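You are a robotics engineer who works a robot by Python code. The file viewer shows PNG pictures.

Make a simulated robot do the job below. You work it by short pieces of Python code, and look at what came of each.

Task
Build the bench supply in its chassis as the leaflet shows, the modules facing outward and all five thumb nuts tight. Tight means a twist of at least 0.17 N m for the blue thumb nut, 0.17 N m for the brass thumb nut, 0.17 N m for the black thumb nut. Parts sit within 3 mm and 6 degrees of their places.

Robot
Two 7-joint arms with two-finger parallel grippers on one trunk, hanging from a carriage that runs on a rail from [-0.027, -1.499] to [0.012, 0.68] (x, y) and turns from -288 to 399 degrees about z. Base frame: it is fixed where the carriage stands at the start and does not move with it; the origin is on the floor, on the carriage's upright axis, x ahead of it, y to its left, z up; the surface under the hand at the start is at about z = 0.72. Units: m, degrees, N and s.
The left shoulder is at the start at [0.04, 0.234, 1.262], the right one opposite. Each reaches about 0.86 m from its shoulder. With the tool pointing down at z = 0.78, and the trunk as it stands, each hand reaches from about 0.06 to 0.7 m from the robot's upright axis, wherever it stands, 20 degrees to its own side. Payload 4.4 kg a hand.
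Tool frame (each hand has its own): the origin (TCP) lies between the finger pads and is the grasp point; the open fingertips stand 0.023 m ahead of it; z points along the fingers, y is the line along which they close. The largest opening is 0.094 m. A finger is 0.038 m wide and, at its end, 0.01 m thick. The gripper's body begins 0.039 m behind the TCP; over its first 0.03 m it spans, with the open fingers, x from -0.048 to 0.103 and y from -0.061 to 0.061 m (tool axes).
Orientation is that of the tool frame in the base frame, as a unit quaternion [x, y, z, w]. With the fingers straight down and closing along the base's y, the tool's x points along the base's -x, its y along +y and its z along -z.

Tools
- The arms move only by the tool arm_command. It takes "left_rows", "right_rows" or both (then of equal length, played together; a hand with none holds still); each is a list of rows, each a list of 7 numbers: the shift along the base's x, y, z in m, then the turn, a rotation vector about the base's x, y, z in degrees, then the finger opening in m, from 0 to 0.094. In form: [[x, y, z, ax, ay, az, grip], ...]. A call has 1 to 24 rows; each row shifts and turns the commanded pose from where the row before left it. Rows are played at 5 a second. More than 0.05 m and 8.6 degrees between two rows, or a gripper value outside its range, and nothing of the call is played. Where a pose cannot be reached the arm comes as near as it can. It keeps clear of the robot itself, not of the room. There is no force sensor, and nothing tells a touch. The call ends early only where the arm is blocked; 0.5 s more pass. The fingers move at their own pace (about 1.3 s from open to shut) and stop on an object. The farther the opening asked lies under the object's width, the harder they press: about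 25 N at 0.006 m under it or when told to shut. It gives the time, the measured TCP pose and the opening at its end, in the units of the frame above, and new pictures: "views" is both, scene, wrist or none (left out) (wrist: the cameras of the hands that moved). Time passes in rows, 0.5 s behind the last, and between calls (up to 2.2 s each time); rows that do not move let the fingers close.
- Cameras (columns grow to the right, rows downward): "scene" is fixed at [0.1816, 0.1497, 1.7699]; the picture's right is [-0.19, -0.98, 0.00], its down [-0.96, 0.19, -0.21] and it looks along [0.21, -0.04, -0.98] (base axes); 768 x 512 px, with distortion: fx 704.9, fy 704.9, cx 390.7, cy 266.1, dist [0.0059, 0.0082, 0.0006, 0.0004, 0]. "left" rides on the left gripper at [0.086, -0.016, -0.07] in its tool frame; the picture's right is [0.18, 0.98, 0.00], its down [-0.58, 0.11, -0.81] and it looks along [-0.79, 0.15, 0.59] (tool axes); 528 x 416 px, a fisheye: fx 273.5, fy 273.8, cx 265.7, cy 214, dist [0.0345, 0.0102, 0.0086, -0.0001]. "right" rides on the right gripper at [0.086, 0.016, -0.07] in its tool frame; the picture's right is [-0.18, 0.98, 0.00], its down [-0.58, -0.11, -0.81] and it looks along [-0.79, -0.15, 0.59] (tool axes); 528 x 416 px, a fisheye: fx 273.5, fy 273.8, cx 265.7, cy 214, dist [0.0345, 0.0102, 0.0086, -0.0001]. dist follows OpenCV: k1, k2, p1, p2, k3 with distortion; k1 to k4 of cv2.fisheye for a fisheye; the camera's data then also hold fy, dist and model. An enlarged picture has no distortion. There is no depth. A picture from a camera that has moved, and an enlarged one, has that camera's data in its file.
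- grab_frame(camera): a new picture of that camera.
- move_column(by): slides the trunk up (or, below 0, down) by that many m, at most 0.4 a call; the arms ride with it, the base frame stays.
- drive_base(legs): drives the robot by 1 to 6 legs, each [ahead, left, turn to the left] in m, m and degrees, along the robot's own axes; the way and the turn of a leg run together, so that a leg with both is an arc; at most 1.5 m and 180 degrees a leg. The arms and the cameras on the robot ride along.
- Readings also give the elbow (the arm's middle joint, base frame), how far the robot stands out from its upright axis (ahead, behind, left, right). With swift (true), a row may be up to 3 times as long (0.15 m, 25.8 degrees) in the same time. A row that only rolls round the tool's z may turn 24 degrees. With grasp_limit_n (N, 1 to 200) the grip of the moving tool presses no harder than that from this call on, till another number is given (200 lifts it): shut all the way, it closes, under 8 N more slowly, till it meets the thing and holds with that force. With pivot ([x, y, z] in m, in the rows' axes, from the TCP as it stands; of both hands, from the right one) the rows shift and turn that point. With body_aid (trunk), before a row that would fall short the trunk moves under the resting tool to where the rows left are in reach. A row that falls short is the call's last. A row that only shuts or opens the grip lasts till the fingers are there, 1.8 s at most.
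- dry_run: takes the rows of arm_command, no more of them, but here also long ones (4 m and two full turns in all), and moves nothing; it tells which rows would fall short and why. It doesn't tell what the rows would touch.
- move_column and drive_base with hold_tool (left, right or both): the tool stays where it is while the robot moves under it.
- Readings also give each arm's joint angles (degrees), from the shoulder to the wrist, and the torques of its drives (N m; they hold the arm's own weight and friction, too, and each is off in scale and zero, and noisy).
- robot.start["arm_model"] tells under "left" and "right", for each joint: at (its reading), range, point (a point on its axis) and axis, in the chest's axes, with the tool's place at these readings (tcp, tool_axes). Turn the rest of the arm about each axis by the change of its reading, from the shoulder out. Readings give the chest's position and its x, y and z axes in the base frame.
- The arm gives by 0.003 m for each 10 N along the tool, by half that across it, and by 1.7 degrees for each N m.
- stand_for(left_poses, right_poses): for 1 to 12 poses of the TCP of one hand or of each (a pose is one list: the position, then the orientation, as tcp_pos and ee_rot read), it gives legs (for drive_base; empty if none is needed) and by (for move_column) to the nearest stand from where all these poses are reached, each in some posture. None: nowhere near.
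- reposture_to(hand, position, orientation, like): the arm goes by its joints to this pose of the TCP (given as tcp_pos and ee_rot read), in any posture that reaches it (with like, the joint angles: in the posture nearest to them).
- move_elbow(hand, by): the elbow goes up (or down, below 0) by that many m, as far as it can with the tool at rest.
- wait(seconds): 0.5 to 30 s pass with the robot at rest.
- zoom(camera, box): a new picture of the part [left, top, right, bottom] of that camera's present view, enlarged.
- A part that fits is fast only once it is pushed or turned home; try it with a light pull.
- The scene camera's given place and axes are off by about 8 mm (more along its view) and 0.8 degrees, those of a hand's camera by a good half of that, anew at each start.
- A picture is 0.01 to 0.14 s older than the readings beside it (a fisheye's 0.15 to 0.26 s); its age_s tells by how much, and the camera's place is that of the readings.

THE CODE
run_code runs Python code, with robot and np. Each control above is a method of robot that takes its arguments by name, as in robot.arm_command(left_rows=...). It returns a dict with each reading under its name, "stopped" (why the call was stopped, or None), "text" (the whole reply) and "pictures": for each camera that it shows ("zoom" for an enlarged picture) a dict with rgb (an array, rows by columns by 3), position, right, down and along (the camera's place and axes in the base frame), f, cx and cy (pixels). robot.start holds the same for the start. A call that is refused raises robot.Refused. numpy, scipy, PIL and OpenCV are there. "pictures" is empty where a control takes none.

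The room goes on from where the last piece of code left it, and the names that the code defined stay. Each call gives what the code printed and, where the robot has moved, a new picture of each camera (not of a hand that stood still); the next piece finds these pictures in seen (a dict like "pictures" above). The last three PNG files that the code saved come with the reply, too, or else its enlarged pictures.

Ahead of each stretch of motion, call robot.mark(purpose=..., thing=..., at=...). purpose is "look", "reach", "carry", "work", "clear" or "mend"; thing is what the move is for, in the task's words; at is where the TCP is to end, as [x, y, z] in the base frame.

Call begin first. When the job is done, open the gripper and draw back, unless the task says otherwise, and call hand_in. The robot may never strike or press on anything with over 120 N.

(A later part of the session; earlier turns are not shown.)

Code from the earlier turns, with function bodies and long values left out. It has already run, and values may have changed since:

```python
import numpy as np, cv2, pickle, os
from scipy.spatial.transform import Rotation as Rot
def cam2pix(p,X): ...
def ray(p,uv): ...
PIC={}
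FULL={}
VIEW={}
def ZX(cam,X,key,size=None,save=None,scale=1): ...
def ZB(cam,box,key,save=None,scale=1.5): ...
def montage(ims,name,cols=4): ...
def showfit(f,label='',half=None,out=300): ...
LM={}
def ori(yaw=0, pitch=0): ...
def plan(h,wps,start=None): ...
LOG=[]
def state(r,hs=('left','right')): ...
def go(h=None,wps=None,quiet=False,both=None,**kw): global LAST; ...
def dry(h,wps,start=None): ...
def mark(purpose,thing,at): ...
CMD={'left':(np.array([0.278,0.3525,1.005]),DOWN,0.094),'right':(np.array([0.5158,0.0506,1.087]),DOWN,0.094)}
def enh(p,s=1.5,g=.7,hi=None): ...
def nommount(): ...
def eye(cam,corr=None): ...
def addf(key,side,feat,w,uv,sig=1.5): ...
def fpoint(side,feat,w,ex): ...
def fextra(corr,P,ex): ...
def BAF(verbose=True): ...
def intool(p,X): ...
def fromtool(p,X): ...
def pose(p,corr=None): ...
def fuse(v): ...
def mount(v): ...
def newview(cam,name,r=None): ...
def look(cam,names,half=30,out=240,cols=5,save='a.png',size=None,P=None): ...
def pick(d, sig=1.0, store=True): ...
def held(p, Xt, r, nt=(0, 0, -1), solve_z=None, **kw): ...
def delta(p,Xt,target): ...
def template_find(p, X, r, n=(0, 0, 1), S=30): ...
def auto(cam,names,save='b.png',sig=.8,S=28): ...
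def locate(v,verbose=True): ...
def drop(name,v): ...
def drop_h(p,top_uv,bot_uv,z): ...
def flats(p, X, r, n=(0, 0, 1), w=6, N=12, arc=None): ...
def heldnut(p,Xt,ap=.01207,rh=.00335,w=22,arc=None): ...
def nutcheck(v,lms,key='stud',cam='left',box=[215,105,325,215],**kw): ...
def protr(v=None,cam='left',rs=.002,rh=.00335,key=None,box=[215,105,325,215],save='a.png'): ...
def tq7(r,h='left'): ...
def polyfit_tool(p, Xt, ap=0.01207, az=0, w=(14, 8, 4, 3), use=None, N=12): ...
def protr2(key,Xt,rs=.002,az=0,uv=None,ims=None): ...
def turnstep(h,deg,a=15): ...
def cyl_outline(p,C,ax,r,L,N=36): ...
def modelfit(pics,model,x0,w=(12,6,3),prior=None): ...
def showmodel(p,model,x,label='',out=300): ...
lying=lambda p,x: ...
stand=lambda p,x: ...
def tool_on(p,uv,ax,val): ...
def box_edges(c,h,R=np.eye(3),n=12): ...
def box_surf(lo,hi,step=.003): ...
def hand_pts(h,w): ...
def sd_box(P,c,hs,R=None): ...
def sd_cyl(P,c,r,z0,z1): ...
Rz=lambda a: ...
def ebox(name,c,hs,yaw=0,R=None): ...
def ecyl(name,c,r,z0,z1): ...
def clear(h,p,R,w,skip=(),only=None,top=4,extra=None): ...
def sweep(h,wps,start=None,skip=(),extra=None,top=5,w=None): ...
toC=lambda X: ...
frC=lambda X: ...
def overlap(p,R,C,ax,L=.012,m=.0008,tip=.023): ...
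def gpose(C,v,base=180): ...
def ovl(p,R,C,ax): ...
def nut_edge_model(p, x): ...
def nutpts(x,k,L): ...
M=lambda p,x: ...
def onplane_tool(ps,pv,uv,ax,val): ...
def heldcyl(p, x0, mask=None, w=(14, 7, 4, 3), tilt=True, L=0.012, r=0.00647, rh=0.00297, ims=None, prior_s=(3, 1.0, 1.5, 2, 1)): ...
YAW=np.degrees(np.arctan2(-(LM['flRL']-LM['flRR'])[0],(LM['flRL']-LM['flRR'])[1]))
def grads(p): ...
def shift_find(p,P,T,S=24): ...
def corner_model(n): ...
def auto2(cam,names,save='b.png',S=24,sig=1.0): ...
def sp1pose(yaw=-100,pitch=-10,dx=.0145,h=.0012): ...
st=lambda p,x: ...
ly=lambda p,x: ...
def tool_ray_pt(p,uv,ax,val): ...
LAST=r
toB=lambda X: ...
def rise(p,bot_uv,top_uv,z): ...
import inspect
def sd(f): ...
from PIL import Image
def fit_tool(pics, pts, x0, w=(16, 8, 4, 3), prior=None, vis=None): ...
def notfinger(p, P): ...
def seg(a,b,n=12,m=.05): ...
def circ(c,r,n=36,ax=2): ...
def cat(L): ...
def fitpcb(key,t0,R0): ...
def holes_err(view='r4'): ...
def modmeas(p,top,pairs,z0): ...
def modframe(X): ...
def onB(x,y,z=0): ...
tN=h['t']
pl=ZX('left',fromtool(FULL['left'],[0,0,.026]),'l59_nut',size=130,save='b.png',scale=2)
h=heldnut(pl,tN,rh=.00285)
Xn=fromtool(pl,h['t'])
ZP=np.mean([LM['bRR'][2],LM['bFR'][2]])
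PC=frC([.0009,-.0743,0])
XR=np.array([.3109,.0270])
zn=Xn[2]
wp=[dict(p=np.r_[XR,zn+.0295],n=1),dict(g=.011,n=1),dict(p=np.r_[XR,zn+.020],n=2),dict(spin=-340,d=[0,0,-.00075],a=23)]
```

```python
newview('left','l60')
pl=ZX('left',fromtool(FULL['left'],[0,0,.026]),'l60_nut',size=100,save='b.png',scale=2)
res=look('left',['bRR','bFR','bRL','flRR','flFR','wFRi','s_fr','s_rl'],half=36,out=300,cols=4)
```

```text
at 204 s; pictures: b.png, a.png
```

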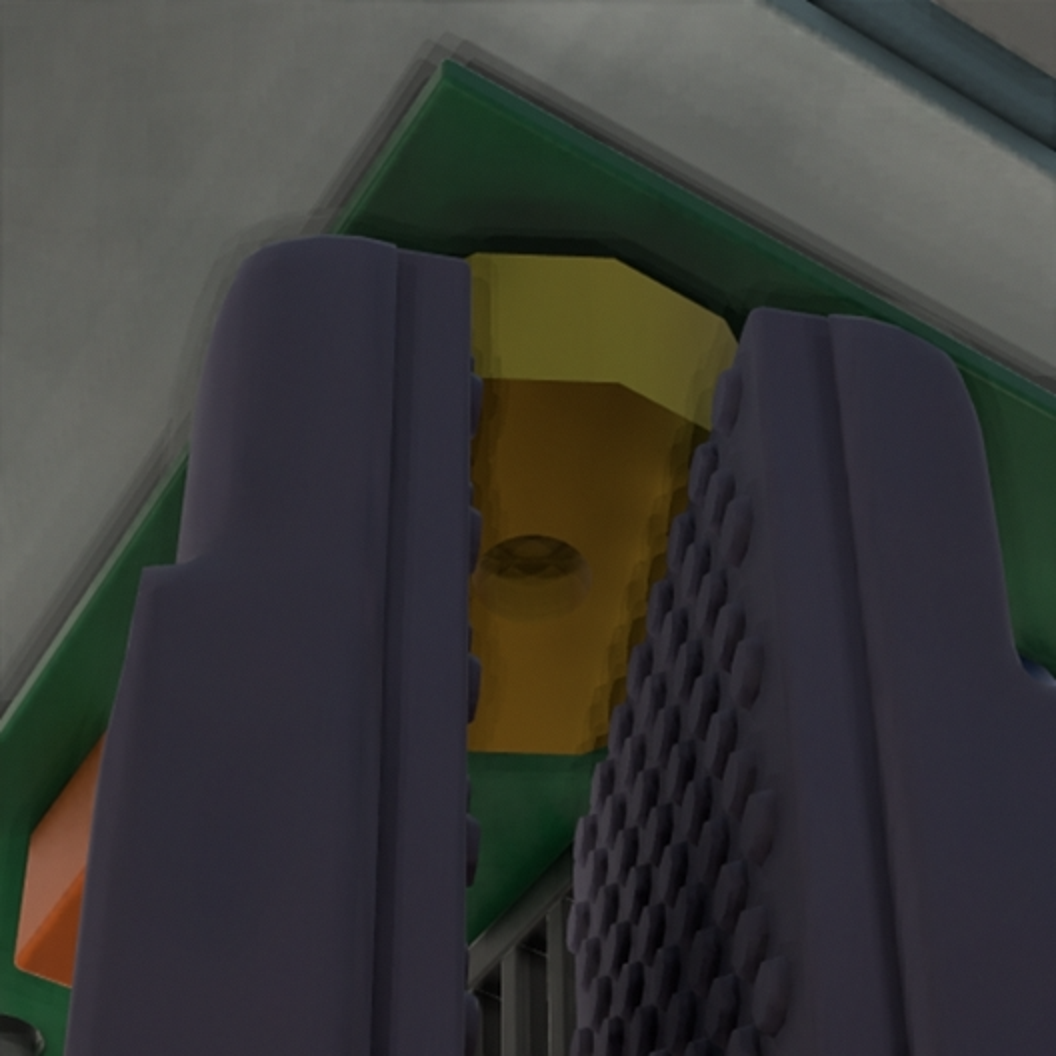

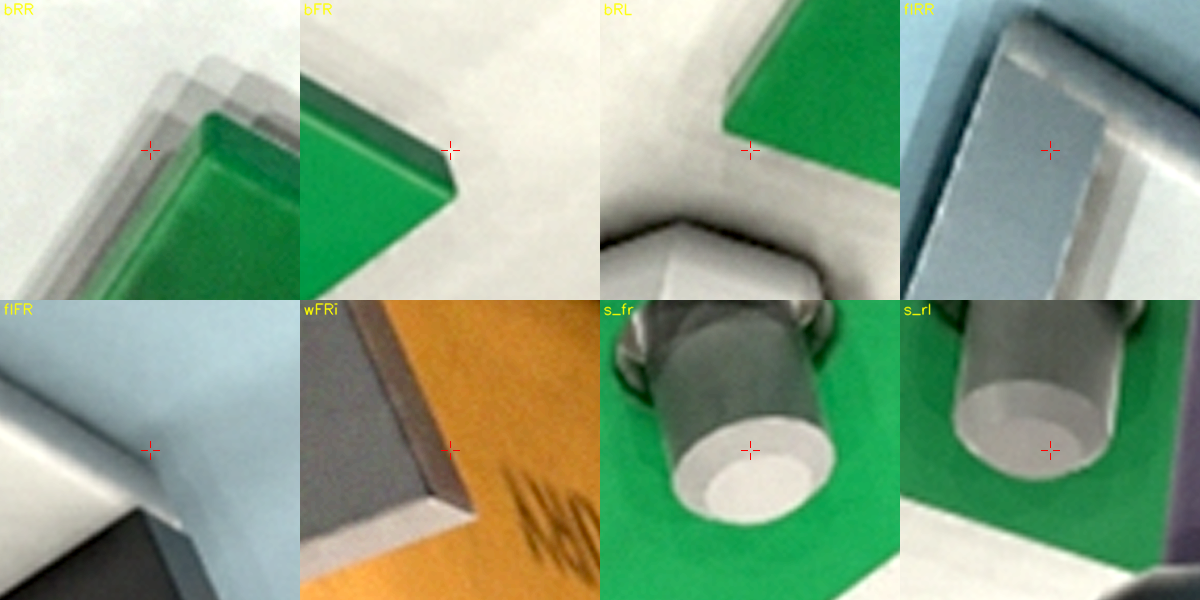

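```python
pick({'bRR':(203,158),'bFR':(459,196),'bRL':(721,127),'flRR':(1105,119),'flFR':(139,506),'wFRi':(431,495),'s_fr':(757,485),'s_rl':(1033,446)})
locate('l60')
for z in (.0225,.023,.0235,.024,.0245):
    Q=tool_on(pl,[(619,382),(583,754),(534,575)],2,z); print(z,(Q*1000).round(1)[:,:2].tolist(), np.linalg.norm(Q[0]-Q[1])*1000)
print('tcp above pcb',(fromtool(pl,[0,0,0])[2]-ZP)*1000, fromtool(pl,[0,0,0]))
f=held(pl,[0,0,.0235],.00285,uv=np.array([534,575.])); o,d=ray(pl,f['uv']); Xs=Xn.copy()
s=((Xs-o)[:2]@d[0][:2])/(d[0][:2]@d[0][:2]); Q=o+s*d[0]; print('nut top above pcb',(Q[2]-ZP)*1000,(Q-Xs)*1000,intool(pl,Q))
```

```text
locate l60 [ 0.5242  0.4157 -0.2492] [ 0.0299  0.2793 -0.8434] res [2.9 0.9 3.3 2.8 1.7 0.9 0.7 1.6]
0.0225 [[13.7, 1.4], [-9.8, 4.8], [1.8, -0.1]] 23.7630627608531
0.023 [[13.3, 1.5], [-10.3, 5.0], [1.3, 0.0]] 23.884416004600226
0.0235 [[12.9, 1.6], [-10.8, 5.1], [0.9, 0.1]] 24.005769248347335
0.024 [[12.6, 1.7], [-11.3, 5.2], [0.4, 0.2]] 24.127122492094475
0.0245 [[12.2, 1.8], [-11.8, 5.3], [-0.0, 0.3]] 24.24847573584157
tcp above pcb 39.20823367969739 [0.3104 0.0272 0.7869]
nut top above pcb 15.332265639461774 [-0.4397 -0.2643 -0.6532] [0.0002 0.0001 0.0239]
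at 204 s; pictures: none, as the robot has not moved
```

```python
TIP=.0239
def rub(h,XY,zn,back,fwd,press=.0038,pitch=.0008,a=23.5):
    return [dict(p=np.r_[XY,zn+TIP+.0038],n=1),dict(spin=back,a=a),dict(p=np.r_[XY,zn+TIP-press],n=2),dict(spin=-fwd,d=[0,0,-pitch*fwd/360],a=a)]
zn=.7630
for k in range(2):
    r=go('left',rub('left',XR,zn,350,350)); zn-=.00078
r=go('left',rub('left',XR,zn,350,350)+[dict(n=1)]); zn-=.00078
newview('left','l61')
pl=ZX('left',fromtool(FULL['left'],[0,0,.026]),'l61_nut',size=100,save='b.png',scale=2)
res=look('left',['bRR','bFR','bRL','flRR','flFR','wFRi','s_fr','s_rl'],half=36,out=300,cols=4)
```

```text
left t=211.2 tcp [0.3114 0.027  0.7861] err mm [0.5 0.  3.8] deg [-0.16 -0.03  0.22] w 0.0113 
   q [73.0, 11.4, -129.0, 108.1, 56.2, -58.1, -138.4] tq [15.97, -0.08, 4.05, -0.25, -0.4, 0.14, 0.07]
left t=218.5 tcp [0.311  0.0259 0.7849] err mm [ 0.1 -1.1  3.4] deg [0.   0.   0.16] w 0.0117 
   q [73.5, 10.7, -129.9, 107.8, 56.4, -57.3, -137.8] tq [15.73, -0.18, 3.78, -0.47, -0.44, 0.43, -0.03]
left t=226.1 tcp [0.3104 0.0267 0.7854] err mm [-0.5 -0.3  4.6] deg [-0.16 -0.03  0.16] w 0.0115 
   q [72.0, 11.8, -128.1, 107.9, 55.7, -59.0, -139.0] tq [14.87, 0.65, 4.11, -1.06, -0.58, 0.47, -0.01]
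at 226 s; pictures: scene, b.png, a.png
```

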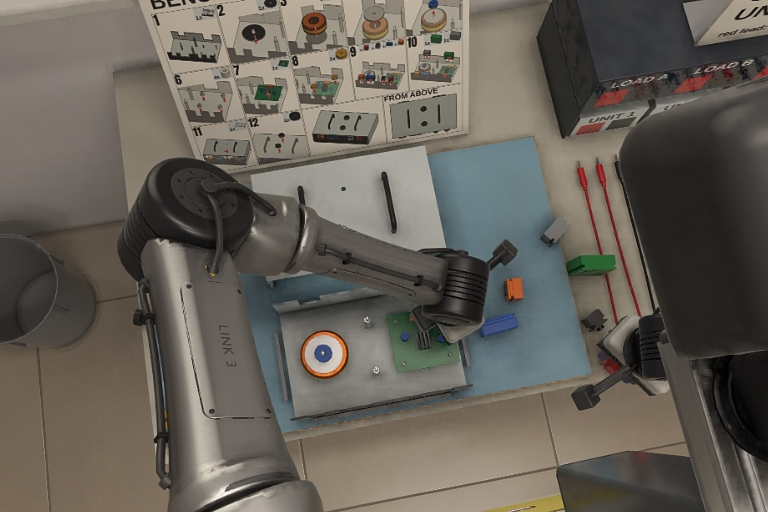

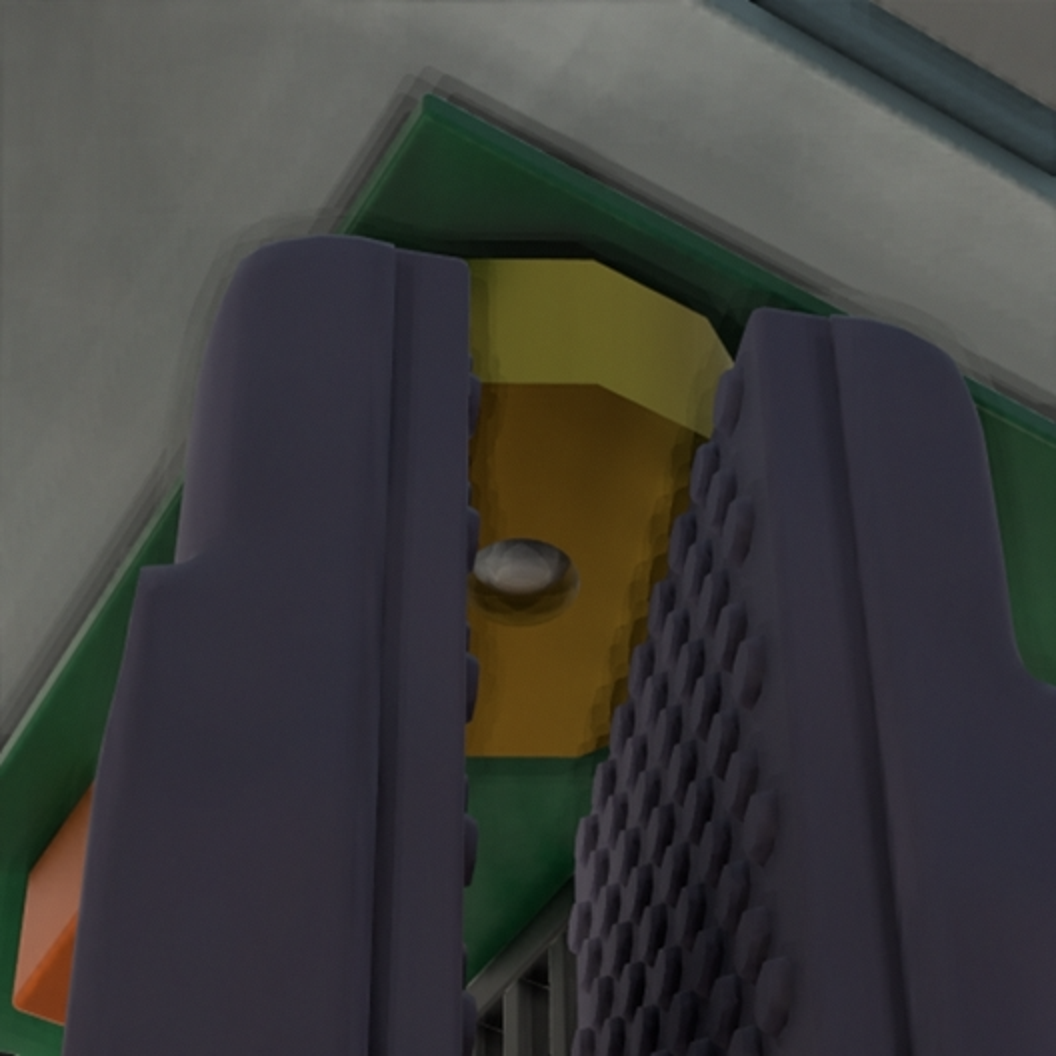

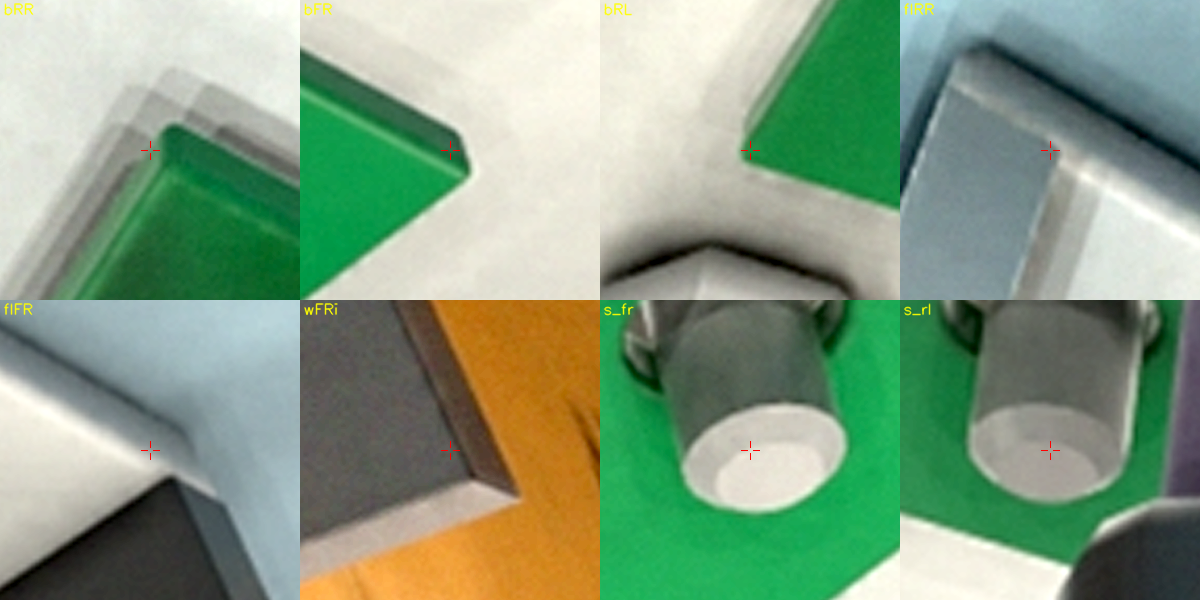

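```python
pick({'bRR':(159,172),'bFR':(473,176),'bRL':(740,158),'flRR':(1061,150),'flFR':(173,476),'wFRi':(474,478),'s_fr':(769,474),'s_rl':(1049,472)})
locate('l61')
print('tcp above pcb',(fromtool(pl,[0,0,0])[2]-ZP)*1000, fromtool(pl,[0,0,0]))
Q=tool_on(pl,[(597,384),(579,758),(521,580)],2,TIP); print(Q*1000, 'corner az',np.degrees(np.arctan2(*(Q[0]-Q[1])[[1,0]])))
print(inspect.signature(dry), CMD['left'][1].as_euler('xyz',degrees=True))
```

```text
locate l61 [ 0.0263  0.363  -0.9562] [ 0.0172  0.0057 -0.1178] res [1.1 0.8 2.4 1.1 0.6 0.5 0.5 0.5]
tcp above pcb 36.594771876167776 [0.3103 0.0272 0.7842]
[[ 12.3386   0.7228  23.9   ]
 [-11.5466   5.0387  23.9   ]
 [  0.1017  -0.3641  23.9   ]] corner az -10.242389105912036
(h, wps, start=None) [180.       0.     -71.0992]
at 226 s; pictures: none, as the robot has not moved
```

```python
zn=.7603
r=go('left',rub('left',XR,zn,280,111)+[dict(n=1)])
newview('left','l62')
pl=ZX('left',fromtool(FULL['left'],[0,0,.026]),'l62_nut',size=100,save='b.png',scale=2)
print(CMD['left'][1].as_euler('xyz',degrees=True))
```

```text
left t=230.5 tcp [0.3124 0.0251 0.7844] err mm [ 1.5 -1.9  4.2] deg [-0.09  0.08  0.45] w 0.0116 
   q [40.9, 22.4, -90.2, 107.6, 41.0, -86.2, 5.4] tq [12.02, 2.81, 3.22, 0.89, -0.23, -0.07, -0.08]
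[180.       0.      97.9008]
at 230 s; pictures: scene, left, b.png
```

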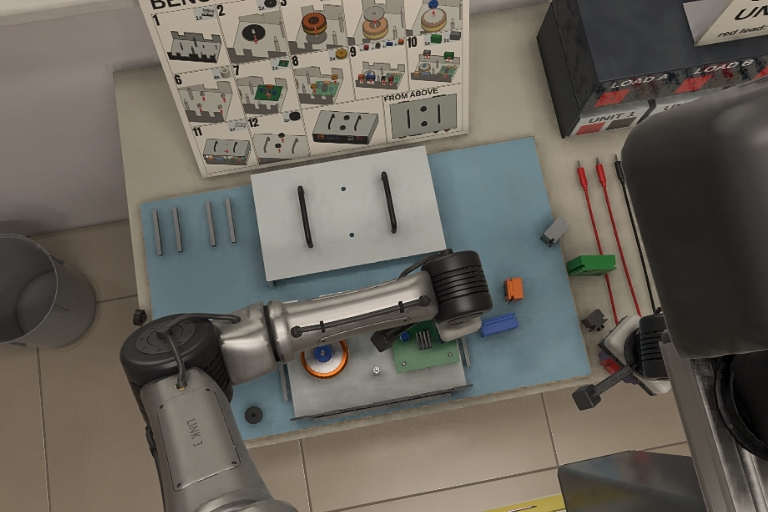

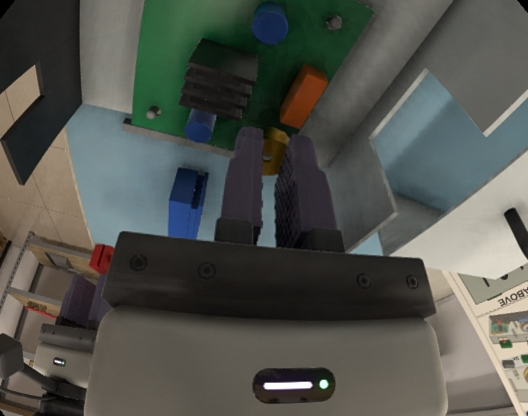

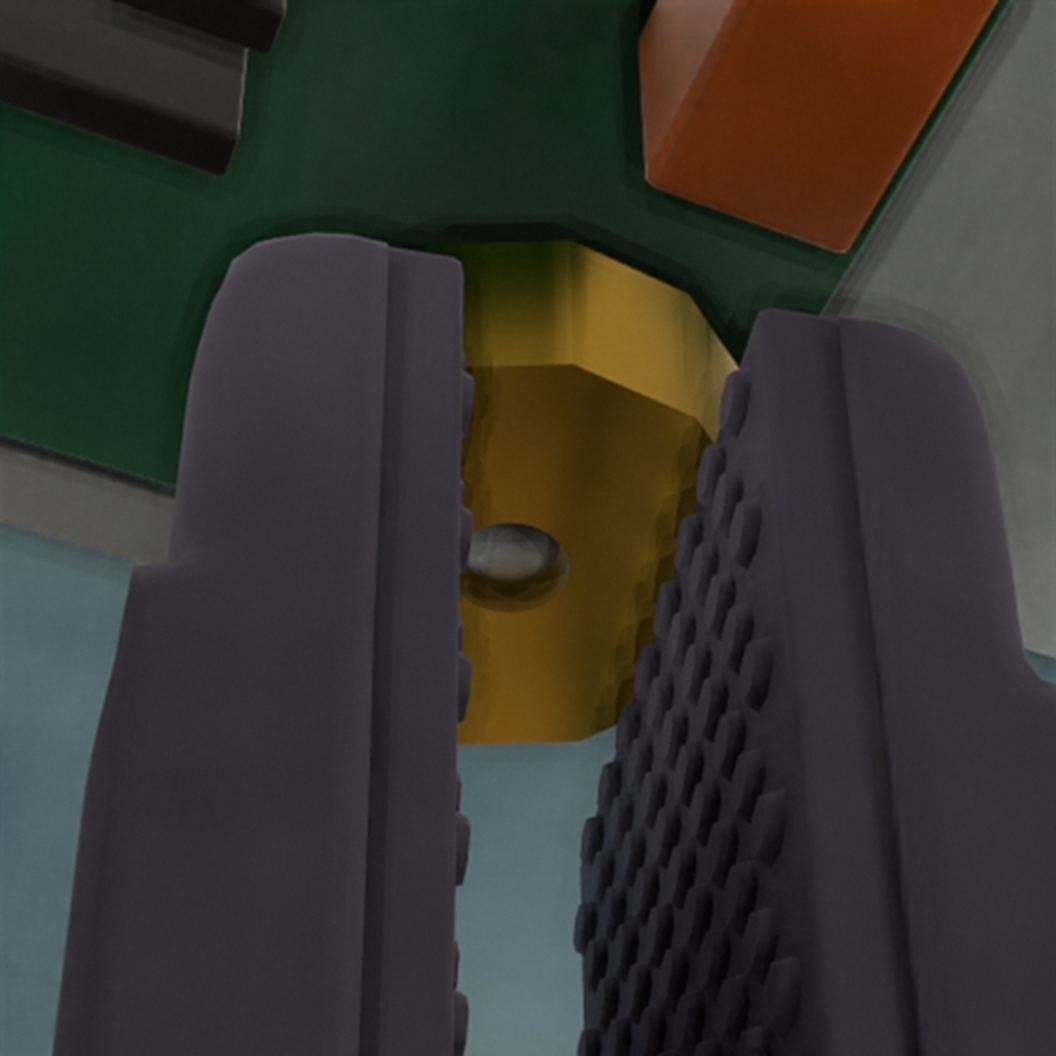

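```python
Q=tool_on(pl,[(573,365),(582,741),(514,566)],2,TIP); print(Q*1000,'corner az',np.degrees(np.arctan2(*(Q[0]-Q[1])[[1,0]])))
print('connector corners in tool',tool_on(pl,[(646,180),(846,253)],2,TIP+.0023)*1000)
def envpcb():
    ebox('pcb',onB(0,0,-.0008),(.042,.046,.0008),YAW); ebox('sink',onB(-.0033,0,.0127),(.0121,.009,.0127),YAW); ebox('conn',onB(.0321,0,.0052),(.005,.013,.0052),YAW)
    ecyl('cap1',onB(.006,.026)[:2],.006,ZP,ZP+.0178); ecyl('cap2',onB(-.006,-.026)[:2],.006,ZP,ZP+.0178)
envpcb()
zg=ZP+.007+TIP
for yaw in (-78,-82,-86,-100,-106,-110,-114):
    print(yaw,clear('left',np.r_[XR,zg],ori(yaw),.0225,only=('conn','sink','cap2','post1','post1b','post2','rear'),top=3),clear('left',np.r_[XR,zg],ori(yaw),.031,only=('conn','sink','cap2'),top=2))
```

```text
[[ 13.1693  -0.5645  23.9   ]
 [-10.2753   4.9245  23.9   ]
 [  0.9264  -0.873   23.9   ]] corner az -13.17706436614613
connector corners in tool [[21.5486  0.896  26.2   ]
 [19.5788 10.4249 26.2   ]]
-78 [(-0.6, 'finger', 'conn'), (5.4, 'finger', 'cap2'), (9.4, 'finger', 'sink')] [(1.1, 'finger', 'cap2'), (2.9, 'finger', 'conn')]
-82 [(0.2, 'finger', 'conn'), (6.3, 'finger', 'cap2'), (8.4, 'finger', 'sink')] [(2.1, 'finger', 'cap2'), (4.4, 'finger', 'conn')]
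-86 [(1.7, 'finger', 'conn'), (7.2, 'finger', 'cap2'), (7.2, 'finger', 'sink')] [(2.9, 'finger', 'cap2'), (5.9, 'finger', 'conn')]
-100 [(3.4, 'finger', 'sink'), (6.1, 'finger', 'conn'), (8.7, 'finger', 'cap2')] [(1.7, 'finger', 'sink'), (4.5, 'finger', 'cap2')]
-106 [(3.6, 'finger', 'sink'), (3.9, 'finger', 'conn'), (8.7, 'finger', 'cap2')] [(0.7, 'finger', 'sink'), (4.5, 'finger', 'cap2')]
-110 [(2.4, 'finger', 'conn'), (4.1, 'finger', 'sink'), (8.5, 'finger', 'cap2')] [(1.8, 'finger', 'sink'), (4.2, 'finger', 'cap2')]
-114 [(0.9, 'finger', 'conn'), (4.7, 'finger', 'sink'), (8.1, 'finger', 'cap2')] [(2.8, 'finger', 'sink'), (3.8, 'finger', 'cap2')]
at 230 s; pictures: none, as the robot has not moved
```

```python
r=go('left',[dict(p=np.r_[XR,zn+TIP+.003],n=1),dict(g=.031,n=1),dict(p=np.r_[XR,zg],R=ori(-86.5),n=2),dict(n=1),dict(g=.014,n=1)])
for k in range(2):
    r=turnstep('left',8,a=4)
    if tq7(r)<-.3: break
```

```text
left t=232.7 tcp [0.3112 0.0277 0.7774] err mm [ 0.3  0.7 -1.1] deg [-0.17  0.16 -0.18] w 0.0237 
   q [41.4, 22.5, -91.7, 106.7, 41.1, -84.5, 0.8] tq [15.37, 0.13, 6.26, 4.35, -0.15, 0.07, 0.06]
8 tq [0.12, 0.18, -0.04] w 0.0234 q7 -6.1 [-0.32  0.17 -0.12]
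8 tq [0.15, -0.1, -0.11] w 0.0229 q7 -12.7 [0.02 0.16 0.07]
at 234 s; pictures: scene, left
```

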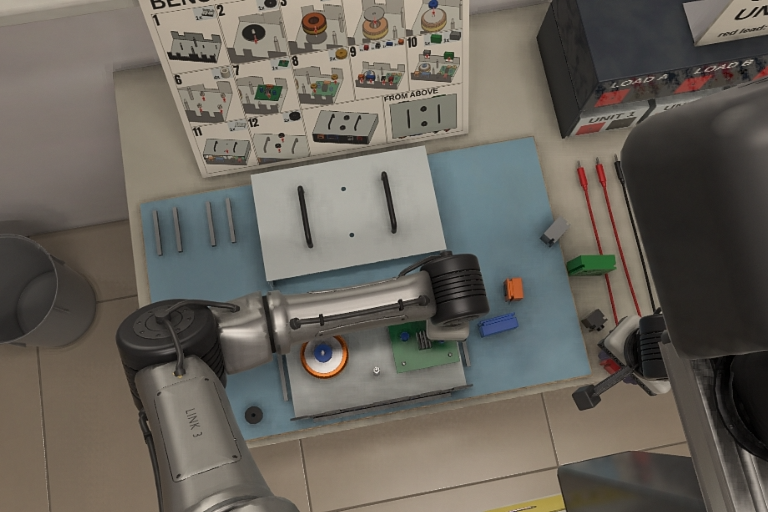

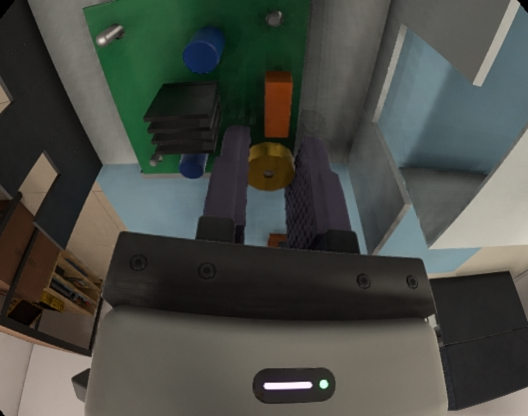

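```python
def nutaz(name,Xt=(0,0,.017),save='b.png',cam='left',rh=.00285):
    newview(cam,name); p=ZX(cam,fromtool(FULL[cam],[0,0,.02]),name+'_nut',size=110,save=save,scale=1)
    f=polyfit_tool(p,Xt,az=0,use=[11,0,1,5,6,7]); best=f
    for az in (7.5,15,-7.5):
        f=polyfit_tool(p,Xt,az=az,use=[11,0,1,5,6,7])
        if f['res']<best['res']: best=f
    R=Rot.from_quat(LAST[cam+'_ee_rot']); v=R.apply([np.cos(np.radians(best['az'])),np.sin(np.radians(best['az'])),0])
    print(name,'nut',best['t']*1000,'az tool',round(best['az'],1),'abs az mod30',round(np.degrees(np.arctan2(v[1],v[0]))%30,1),'res',round(best['res'],2))
    showfit(best).save(save) if hasattr(showfit(best),'save') else montage([showfit(best)],save,1)
    return best
v=ori(-82.1).apply([np.cos(np.radians(1.8)),np.sin(np.radians(1.8)),0]); print('before',np.degrees(np.arctan2(v[1],v[0]))%30)
nutaz('l63',save='a.png')
r=turnstep('left',8,a=4)
nutaz('l64');
```

```text
before 6.1000000000000085
l63 nut [11.426  -2.0039  4.1233] az tool -3.8 abs az mod30 21.4 res 0.41
8 tq [0.07, 0.11, -0.22] w 0.0223 q7 -19.6 [0.03 0.16 0.14]
l64 nut [ 8.1277 -1.6297  9.0613] az tool 18.4 abs az mod30 21.3 res 1.02
at 235 s; pictures: scene, left, a.png, b.png
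```

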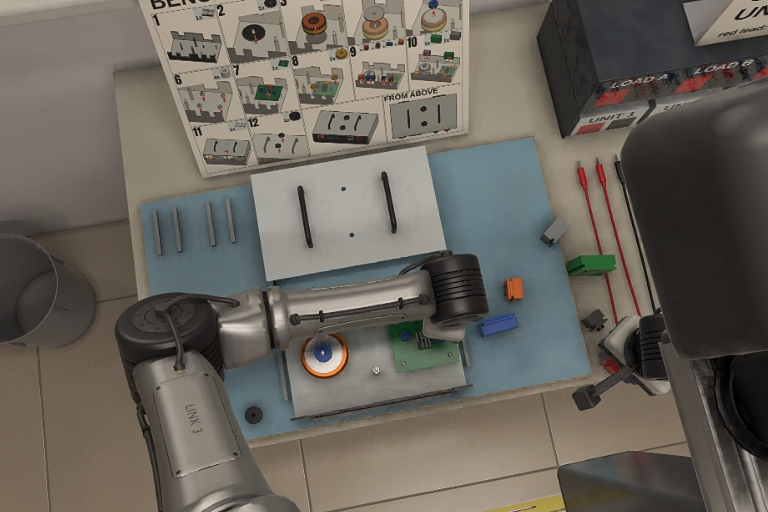

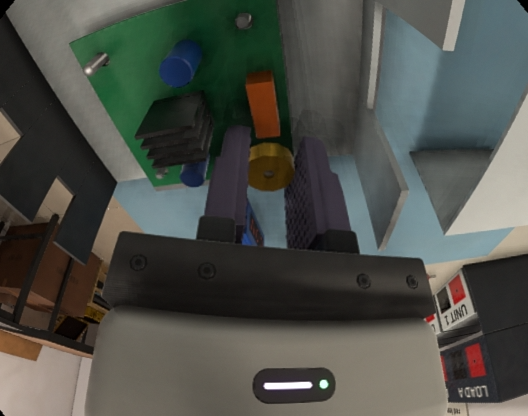

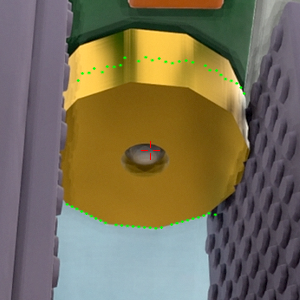

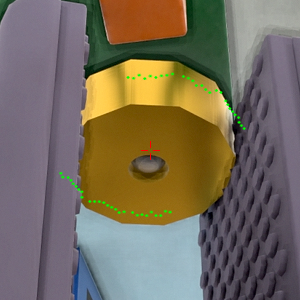

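```python
from scipy import ndimage as ndi
def nutfit(p,Xt,use=(11,0,1,5,6,7),span=(.003,.002,.002),ap=.01207):
    e,Re=eye(p['cam']); g=ndi.gaussian_filter(p['rgb'].astype(float),(1.5,1.5,0)); gx=np.gradient(g,axis=1); gy=np.gradient(g,axis=0)
    hw=ap*np.tan(np.pi/12); ss=np.linspace(-.85,.85,7)*hw; best=[]
    for az in np.arange(-15,15,3.):
        A=np.radians(az+30*np.array(use)); n=np.c_[np.cos(A),np.sin(A),0*A]; t=np.c_[-n[:,1],n[:,0],0*A]
        P=(ap*n[:,None]+ss[None,:,None]*t[:,None]).reshape(-1,3); T=np.repeat(t,len(ss),0)
        for dz in np.arange(-span[2],span[2]+1e-6,.001):
            c=np.array(Xt,float); c=e+(c-e)*(c[2]+dz-e[2])/(c[2]-e[2])
            U=cam2pix(p,(P+c-e)@Re); Tp=cam2pix(p,(P+1e-5*T+c-e)@Re)-U; N=np.c_[Tp[:,1],-Tp[:,0]]; N/=np.linalg.norm(N,axis=1)[:,None]
            S=int(span[0]/np.linalg.norm(c-e)*p['f']); sh=np.stack(np.meshgrid(np.arange(-S,S+1,2),np.arange(-S,S+1,2)),-1).reshape(-1,1,2)
            V=np.clip(np.round(U[None]+sh).astype(int),0,np.array(g.shape[1::-1])-1)
            sc=np.sqrt(np.linalg.norm(gx[V[...,1],V[...,0]]*N[None,:,:1]+gy[V[...,1],V[...,0]]*N[None,:,1:],axis=2)).mean(1); i=sc.argmax()
            best.append((sc[i],az,tool_on(p,cam2pix(p,(c[None]-e)@Re)+sh[i],2,c[2])[0]))
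    s,az,c=max(best,key=lambda b:b[0]); return polyfit_tool(p,c,az=az,use=list(use),w=(4,3,2.5),ap=ap)
def nutaz(name,Xt=(0,0,.017),cam='left',new=True,ims=None):
    if new: newview(cam,name); ZX(cam,fromtool(FULL[cam],[0,0,.02]),name+'_nut',size=110,scale=1)
    p=PIC[name+'_nut']; f=nutfit(p,Xt); v=VIEW[name]['tool'][1]@np.array([np.cos(np.radians(f['az'])),np.sin(np.radians(f['az'])),0])
    print(name,'nut',(f['t']*1000).round(2),'az tool',round(f['az'],1),'abs az mod30',round(np.degrees(np.arctan2(v[1],v[0]))%30,1),'res',round(f['res'],2))
    if ims is not None: ims.append(showfit(f,name))
    return f
ims=[]
for n in ['l58','l59','l63','l64']: nutaz(n,new=False,ims=ims,Xt=(0,0,.018))
montage(ims,'a.png',4)
```

```text
l58 nut [-0.78  0.18 19.46] az tool -7.7 abs az mod30 6.4 res 0.08
l59 nut [-1.02 -0.08 18.94] az tool -7.3 abs az mod30 6.2 res 0.26
l63 nut [-1.8   0.13 15.71] az tool -3.6 abs az mod30 21.2 res 0.06
l64 nut [-2.08  0.18 15.76] az tool -7.2 abs az mod30 16.9 res 0.05
at 235 s; pictures: a.png
```

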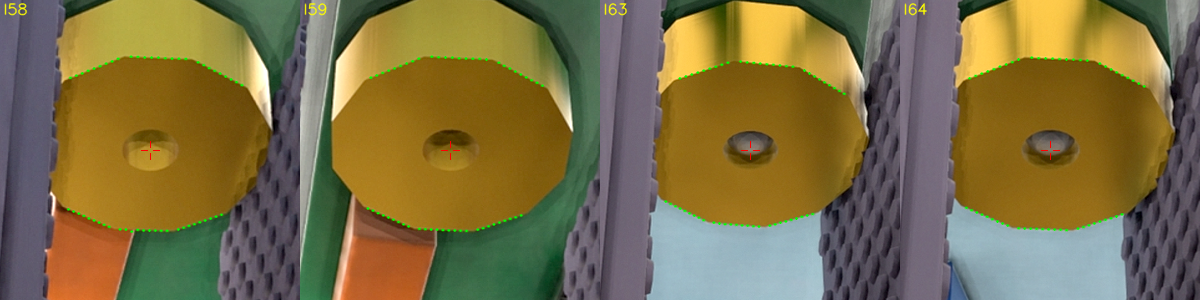

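```python
r=go('left',[dict(g=.030,n=1),dict(R=ori(-87),d=[0,-.0007,0],a=12),dict(g=.012,n=1)])
for k in range(3):
    r=turnstep('left',8,a=4); nutaz('l%d'%(65+k),Xt=(-.001,0,.016))
    if tq7(r)<-.33: break
```

```text
left t=236.9 tcp [0.3107 0.0262 0.777 ] err mm [-0.2 -0.1 -1.5] deg [-0.17  0.16 -0.  ] w 0.0242 
   q [41.0, 22.4, -91.2, 106.6, 40.9, -84.7, 0.0] tq [14.88, -0.28, 6.01, 4.86, -0.02, 0.06, 0.09]
8 tq [0.11, 0.14, -0.1] w 0.0236 q7 -6.6 [-0.23  0.25  0.38]
l65 nut [-0.99  0.18 16.04] az tool 10.0 abs az mod30 15.4 res 0.04
8 tq [0.1, 0.16, 0.04] w 0.0231 q7 -13.6 [-0.05  0.25 -0.07]
l66 nut [-1.1   0.18 15.95] az tool 1.8 abs az mod30 15.1 res 0.05
8 tq [-0.02, 0.07, -0.2] w 0.0224 q7 -19.4 [-0.13  0.19  0.38]
l67 nut [-1.03  0.17 15.84] az tool -5.5 abs az mod30 14.9 res 0.07
at 239 s; pictures: scene, 638_zoom.png, 641_zoom.png, 644_zoom.png
```

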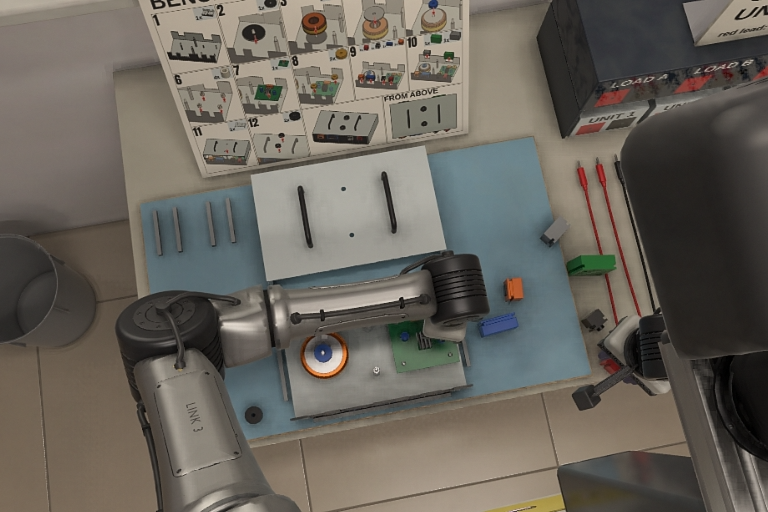

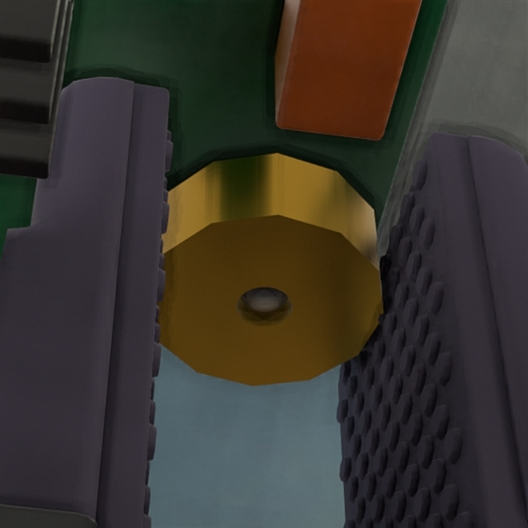

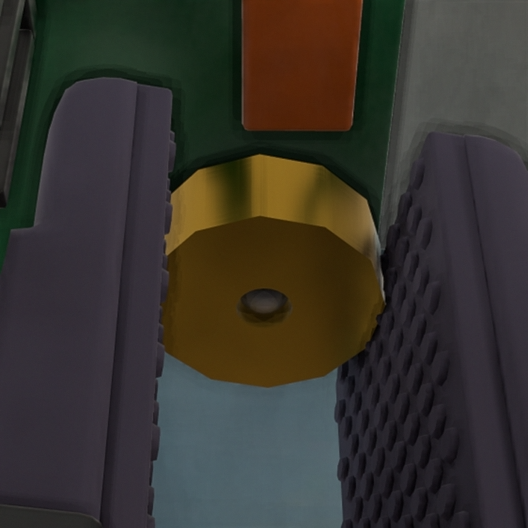

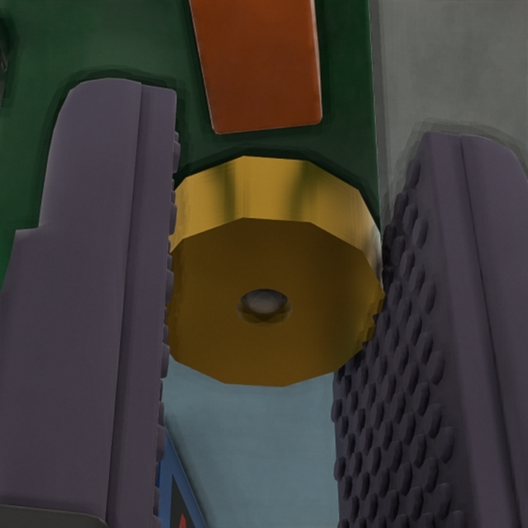

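```python
def yawof(q): 
    v=Rot.from_quat(q).apply([-1,0,0]); return np.degrees(np.arctan2(v[1],v[0]))
for l in LOG:
    if 55<l['time']<125 or l['time']>195: print(l['time'],'w',l['left_width'],'tq7',l['left_joint torques'][6],'yaw',round(yawof(l['left_ee_rot']),1),'z',l['left_tcp_pos'][2])
print(LAST['text'])
```

```text
61.1 w 0.0234 tq7 0.05 yaw -45.8 z 0.8014
61.8 w 0.0234 tq7 -0.01 yaw -68.1 z 0.8013
63.5 w 0.0234 tq7 0.01 yaw 141.8 z 0.8009
69.0 w 0.0226 tq7 0.02 yaw 64.0 z 0.8028
70.0 w 0.0225 tq7 0.11 yaw 27.9 z 0.8027
70.7 w 0.0225 tq7 0.03 yaw -7.8 z 0.8018
71.5 w 0.0225 tq7 0.07 yaw -43.9 z 0.8017
72.3 w 0.0225 tq7 0.03 yaw -80.0 z 0.8015
73.1 w 0.0225 tq7 0.0 yaw -116.0 z 0.8014
74.0 w 0.0225 tq7 0.0 yaw -152.3 z 0.8009
74.9 w 0.0225 tq7 -0.01 yaw 171.7 z 0.8008
80.7 w 0.0225 tq7 -0.04 yaw -32.4 z 0.8011
81.4 w 0.0225 tq7 0.03 yaw -62.4 z 0.8031
82.2 w 0.0225 tq7 0.0 yaw -92.3 z 0.803
83.7 w 0.0225 tq7 0.08 yaw -122.4 z 0.803
84.7 w 0.0225 tq7 0.13 yaw 177.7 z 0.8029
85.5 w 0.0225 tq7 0.15 yaw 147.6 z 0.8028
91.2 w 0.0236 tq7 -0.01 yaw 27.8 z 0.8019
92.4 w 0.0236 tq7 0.1 yaw -17.5 z 0.8017
93.5 w 0.0236 tq7 0.1 yaw -62.4 z 0.8021
94.4 w 0.0236 tq7 -0.05 yaw -107.2 z 0.802
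95.6 w 0.0237 tq7 -0.13 yaw -152.2 z 0.8021
96.6 w 0.0227 tq7 0.03 yaw -162.3 z 0.8026
97.3 w 0.0227 tq7 -0.34 yaw -171.6 z 0.8028
98.1 w 0.0227 tq7 -0.39 yaw 178.5 z 0.8028
102.9 w 0.0196 tq7 0.03 yaw -91.3 z 0.7735
105.0 w 0.012 tq7 0.0 yaw -91.1 z 0.7455
109.2 w 0.012 tq7 0.06 yaw -91.3 z 0.8221
110.7 w 0.012 tq7 0.03 yaw -91.3 z 0.7828
112.5 w 0.012 tq7 0.0 yaw -91.3 z 0.7599
117.0 w 0.021 tq7 0.02 yaw -100.2 z 0.8508
121.1 w 0.021 tq7 0.08 yaw -100.0 z 0.7665
123.6 w 0.0113 tq7 0.03 yaw -100.0 z 0.7467
195.9 w 0.0222 tq7 0.05 yaw 88.9 z 0.8203
196.6 w 0.0222 tq7 0.05 yaw 88.9 z 0.7966
197.7 w 0.0222 tq7 0.01 yaw 88.7 z 0.7856
199.0 w 0.0324 tq7 0.04 yaw 88.9 z 0.7836
203.7 w 0.011 tq7 -0.04 yaw 109.0 z 0.7877
208.9 w 0.0111 tq7 -0.03 yaw -41.0 z 0.7861
211.2 w 0.0113 tq7 0.07 yaw 109.1 z 0.7861
216.4 w 0.0111 tq7 0.02 yaw -41.0 z 0.7868
218.5 w 0.0117 tq7 -0.03 yaw 109.1 z 0.7849
223.8 w 0.0116 tq7 -0.01 yaw -40.7 z 0.7846
226.1 w 0.0115 tq7 -0.01 yaw 109.1 z 0.7854
230.5 w 0.0116 tq7 -0.08 yaw -81.6 z 0.7844
232.7 w 0.0237 tq7 0.06 yaw -86.7 z 0.7774
233.5 w 0.0234 tq7 -0.04 yaw -94.6 z 0.7772
234.1 w 0.0229 tq7 -0.11 yaw -102.4 z 0.7772
235.0 w 0.0223 tq7 -0.22 yaw -110.4 z 0.7771
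236.9 w 0.0242 tq7 0.09 yaw -87.0 z 0.777
237.7 w 0.0236 tq7 -0.1 yaw -94.6 z 0.7769
238.4 w 0.0231 tq7 0.04 yaw -103.1 z 0.7769
239.0 w 0.0224 tq7 -0.2 yaw -110.6 z 0.7769
time: 239.0
left_tcp_pos: [0.3108, 0.0263, 0.7769]
left_ee_rot: [0.822, 0.569, -0.002, 0.0]
left_width: 0.0224
left_joint angles: [46.4, 22.0, -97.6, 106.6, 44.0, -81.0, -19.4]
left_joint torques: [16.37, -0.4, 6.01, 4.26, -0.02, 0.07, -0.2]
left_elbow: [0.2967, 0.3464, 1.0108]
right_tcp_pos: [0.1952, -0.2054, 0.7872]
right_ee_rot: [0.478, 0.878, -0.001, 0.001]
right_width: 0.0344
right_joint angles: [17.1, 52.9, -79.4, 130.8, 25.7, -81.4, 136.0]
right_joint torques: [5.77, 8.85, 2.76, 7.19, 0.19, 0.03, -0.03]
right_elbow: [0.1196, -0.5162, 1.0246]
left joints allow a turn about the tool's z of: [180.0, -260.0]
trunk travel left (down, up): [-0.399, 0.371]
robot x, y, heading: [0.0004, 0.0032, 0.1]
stands out: [0.382, 0.094, 0.409, 0.586]
chest position: [0.0004, 0.0007, 1.2616]
chest axes: [[1.0, 0.0, 0.0001], [0.0, 1.0, 0.0], [-0.0001, 0.0, 1.0]]
at 239 s; pictures: none, as the robot has not moved
```

```python
R0=CMD['left'][1]; p0=CMD['left'][0]
off=np.array([-.001+.008,0,0])
wp=[dict(g=.028,n=1),dict(p=p0+R0.apply([-.008,0,0]),n=1),dict(n=1),dict(g=.012,n=1)]
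st=plan('left',wp)[1]
sweep('left',[dict(spin=-20,off=off,keep=True,a=4)],start=st,w=.0225,skip=('s_rr',),top=5)
r=go('left',wp)
f=nutaz('l68',Xt=(.007,0,.016)); off=np.r_[f['t'][:2],0]
def tstep(h,deg,off,a=4):
    r=go(h,[dict(spin=-deg,off=off,keep=True,a=a)],quiet=True)
    print(deg,'tq7',tq7(r,h),'w',r[h+'_width'],'q7',r[h+'_joint angles'][6],np.degrees((Rot.from_quat(r[h+'_ee_rot'])*CMD[h][1].inv()).as_rotvec()).round(2)); return r
for k in range(2):
    r=tstep('left',9,off); nutaz('l%d'%(69+k),Xt=f['t'])
    if tq7(r)<-.33: break
```

```text
[(3.8, 'finger', 'conn', 4), (5.3, 'finger', 'cap2', 4), (6.1, 'finger', 'sink', 1), (6.9, 'finger', 'pcb', 0), (19.5, 'finger', 'rear', 0)] rows 5
left t=240.7 tcp [0.3068 0.0194 0.7766] err mm [-1.2  0.6 -1.9] deg [-0.13  0.19 -0.19] w 0.0224 
   q [46.2, 20.8, -97.7, 106.2, 43.8, -81.4, -19.3] tq [15.97, -0.2, 6.29, 4.01, 0.09, 0.06, 0.06]
l68 nut [ 7.33  0.16 16.05] az tool -7.2 abs az mod30 16.0 res 0.07
9 tq7 -0.32 w 0.0222 q7 -26.3 [-0.11  0.2   0.51]
l69 nut [ 7.34  0.13 16.05] az tool -8.2 abs az mod30 8.7 res 0.1
9 tq7 -0.41 w 0.0228 q7 -33.8 [-0.15  0.31  0.59]
l70 nut [ 7.45  0.13 16.  ] az tool -9.5 abs az mod30 1.0 res 0.1
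at 243 s; pictures: scene, left, 648_zoom.png, 651_zoom.png, 654_zoom.png
```

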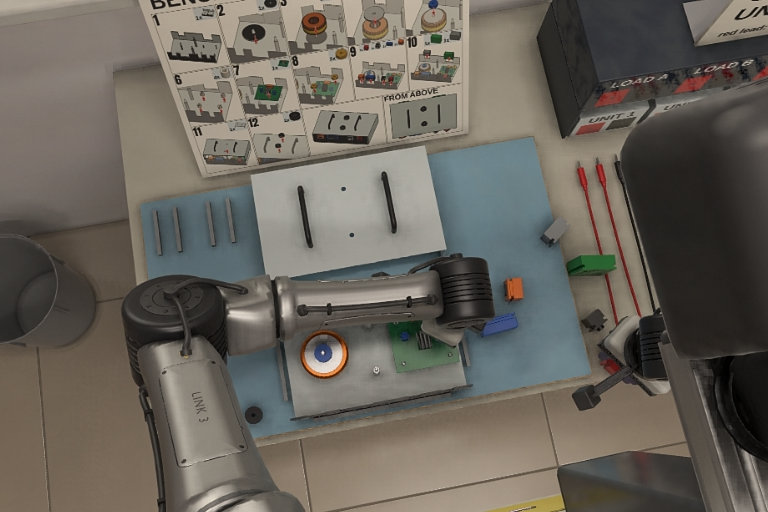

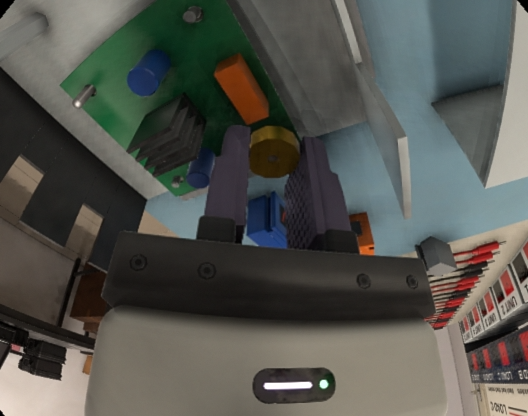

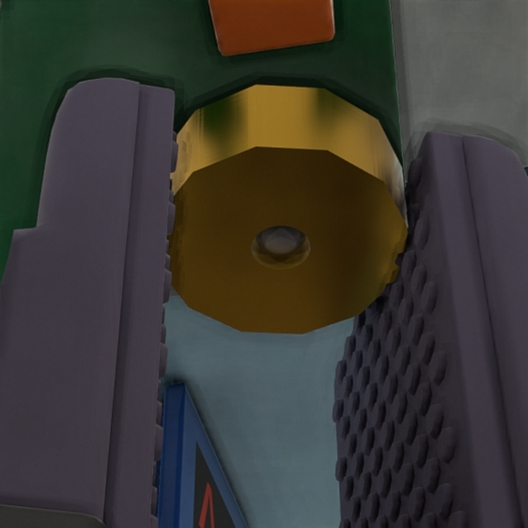

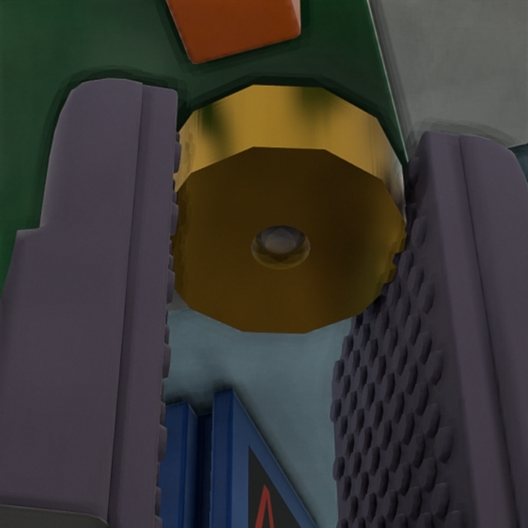

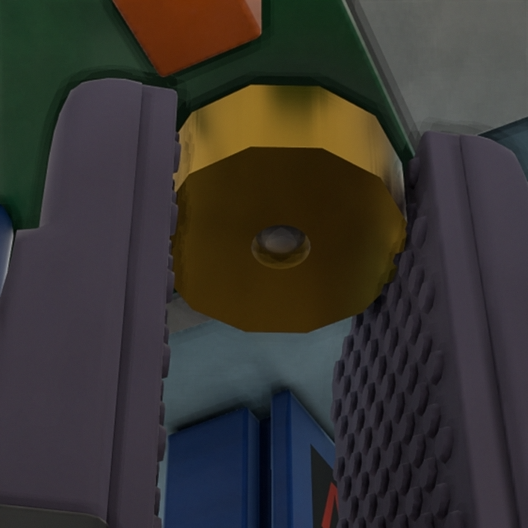

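```python
ecyl('nutRR',XR,.0125,ZP,ZP+.013)
print(LM['br2'])
p0=CMD['left'][0]; B2=LM['br2']; Rb=ori(-15.7); H2=B2+[0,0,.0193+.0127]
wp=[dict(g=.030,n=1),dict(d=[0,0,.03],n=1),dict(p=[p0[0]-.003,p0[1]+.01,.85],R=ori(-122),n=1),dict(p=[.295,.09,.865],R=ori(-105),g=.034),dict(p=[.262,.31,.86],R=ori(-52)),dict(p=[H2[0]+.002,H2[1]-.02,.825],R=ori(-22)),dict(p=H2+[0,0,.022],R=Rb,n=1),dict(p=H2,n=1),dict(n=2)]
sweep('left',wp,skip=('s_rr','nutRR','br2'),top=6); dry('left',wp)
```

```text
[0.2436 0.4367 0.7439]
[(2.0, 'finger', 'cap2', 0), (4.3, 'finger', 'conn', 0), (4.5, 'finger', 'sink', 0), (6.9, 'finger', 'pcb', 0), (17.2, 'finger', 'rear', 0), (21.8, 'finger', 'mat', 18)] rows 21
every row is in reach
at 243 s; pictures: scene
```

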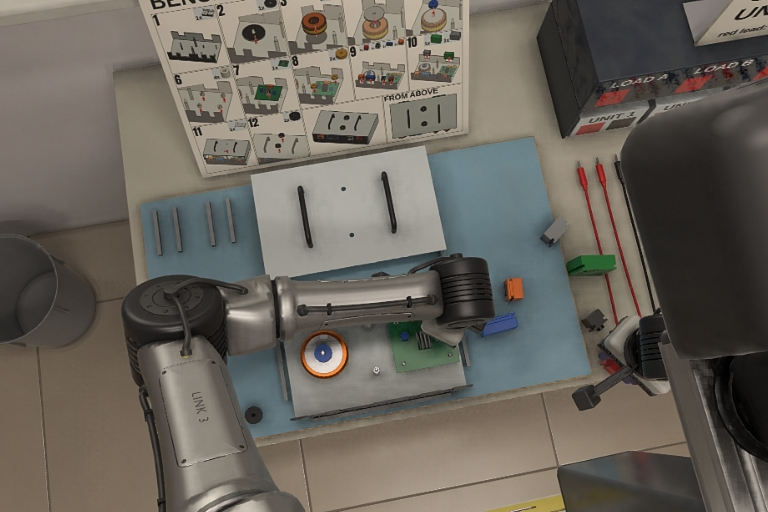

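```python
wp[0]['g']=.028
mark('reach','second brass thumb nut',H2)
r=go('left',wp)
newview('left','l71')
Image.fromarray(FULL['left']['rgb']).resize((1056,832),Image.LANCZOS).save('b.png')
pl=ZX('left',LM['br2'],'l71_nut',size=130,scale=2)
h=heldnut(pl,intool(pl,LM['br2']),rh=.00285); montage(h['ims'],'c.png',2)
a=ZB('scene',[385,295,475,385],'s_pcb4',scale=1.5,save='a.png')
```

```text
left t=247.4 tcp [0.2452 0.438  0.7749] err mm [ 1.6  1.3 -1. ] deg [-0.11  0.02 -0.28] w 0.0346 
   q [27.5, 79.5, -84.7, 114.2, 48.1, -46.5, 35.6] tq [7.1, 14.44, 5.13, 2.37, -0.06, 0.0, 0.05]
nut top in tool [ 0.0016 -0.0004  0.0304] hole d 5.73 centres differ [ 0.  0. -0.] flat az 14.3 res 0.012
at 247 s; pictures: scene, left, b.png, c.png, a.png
```

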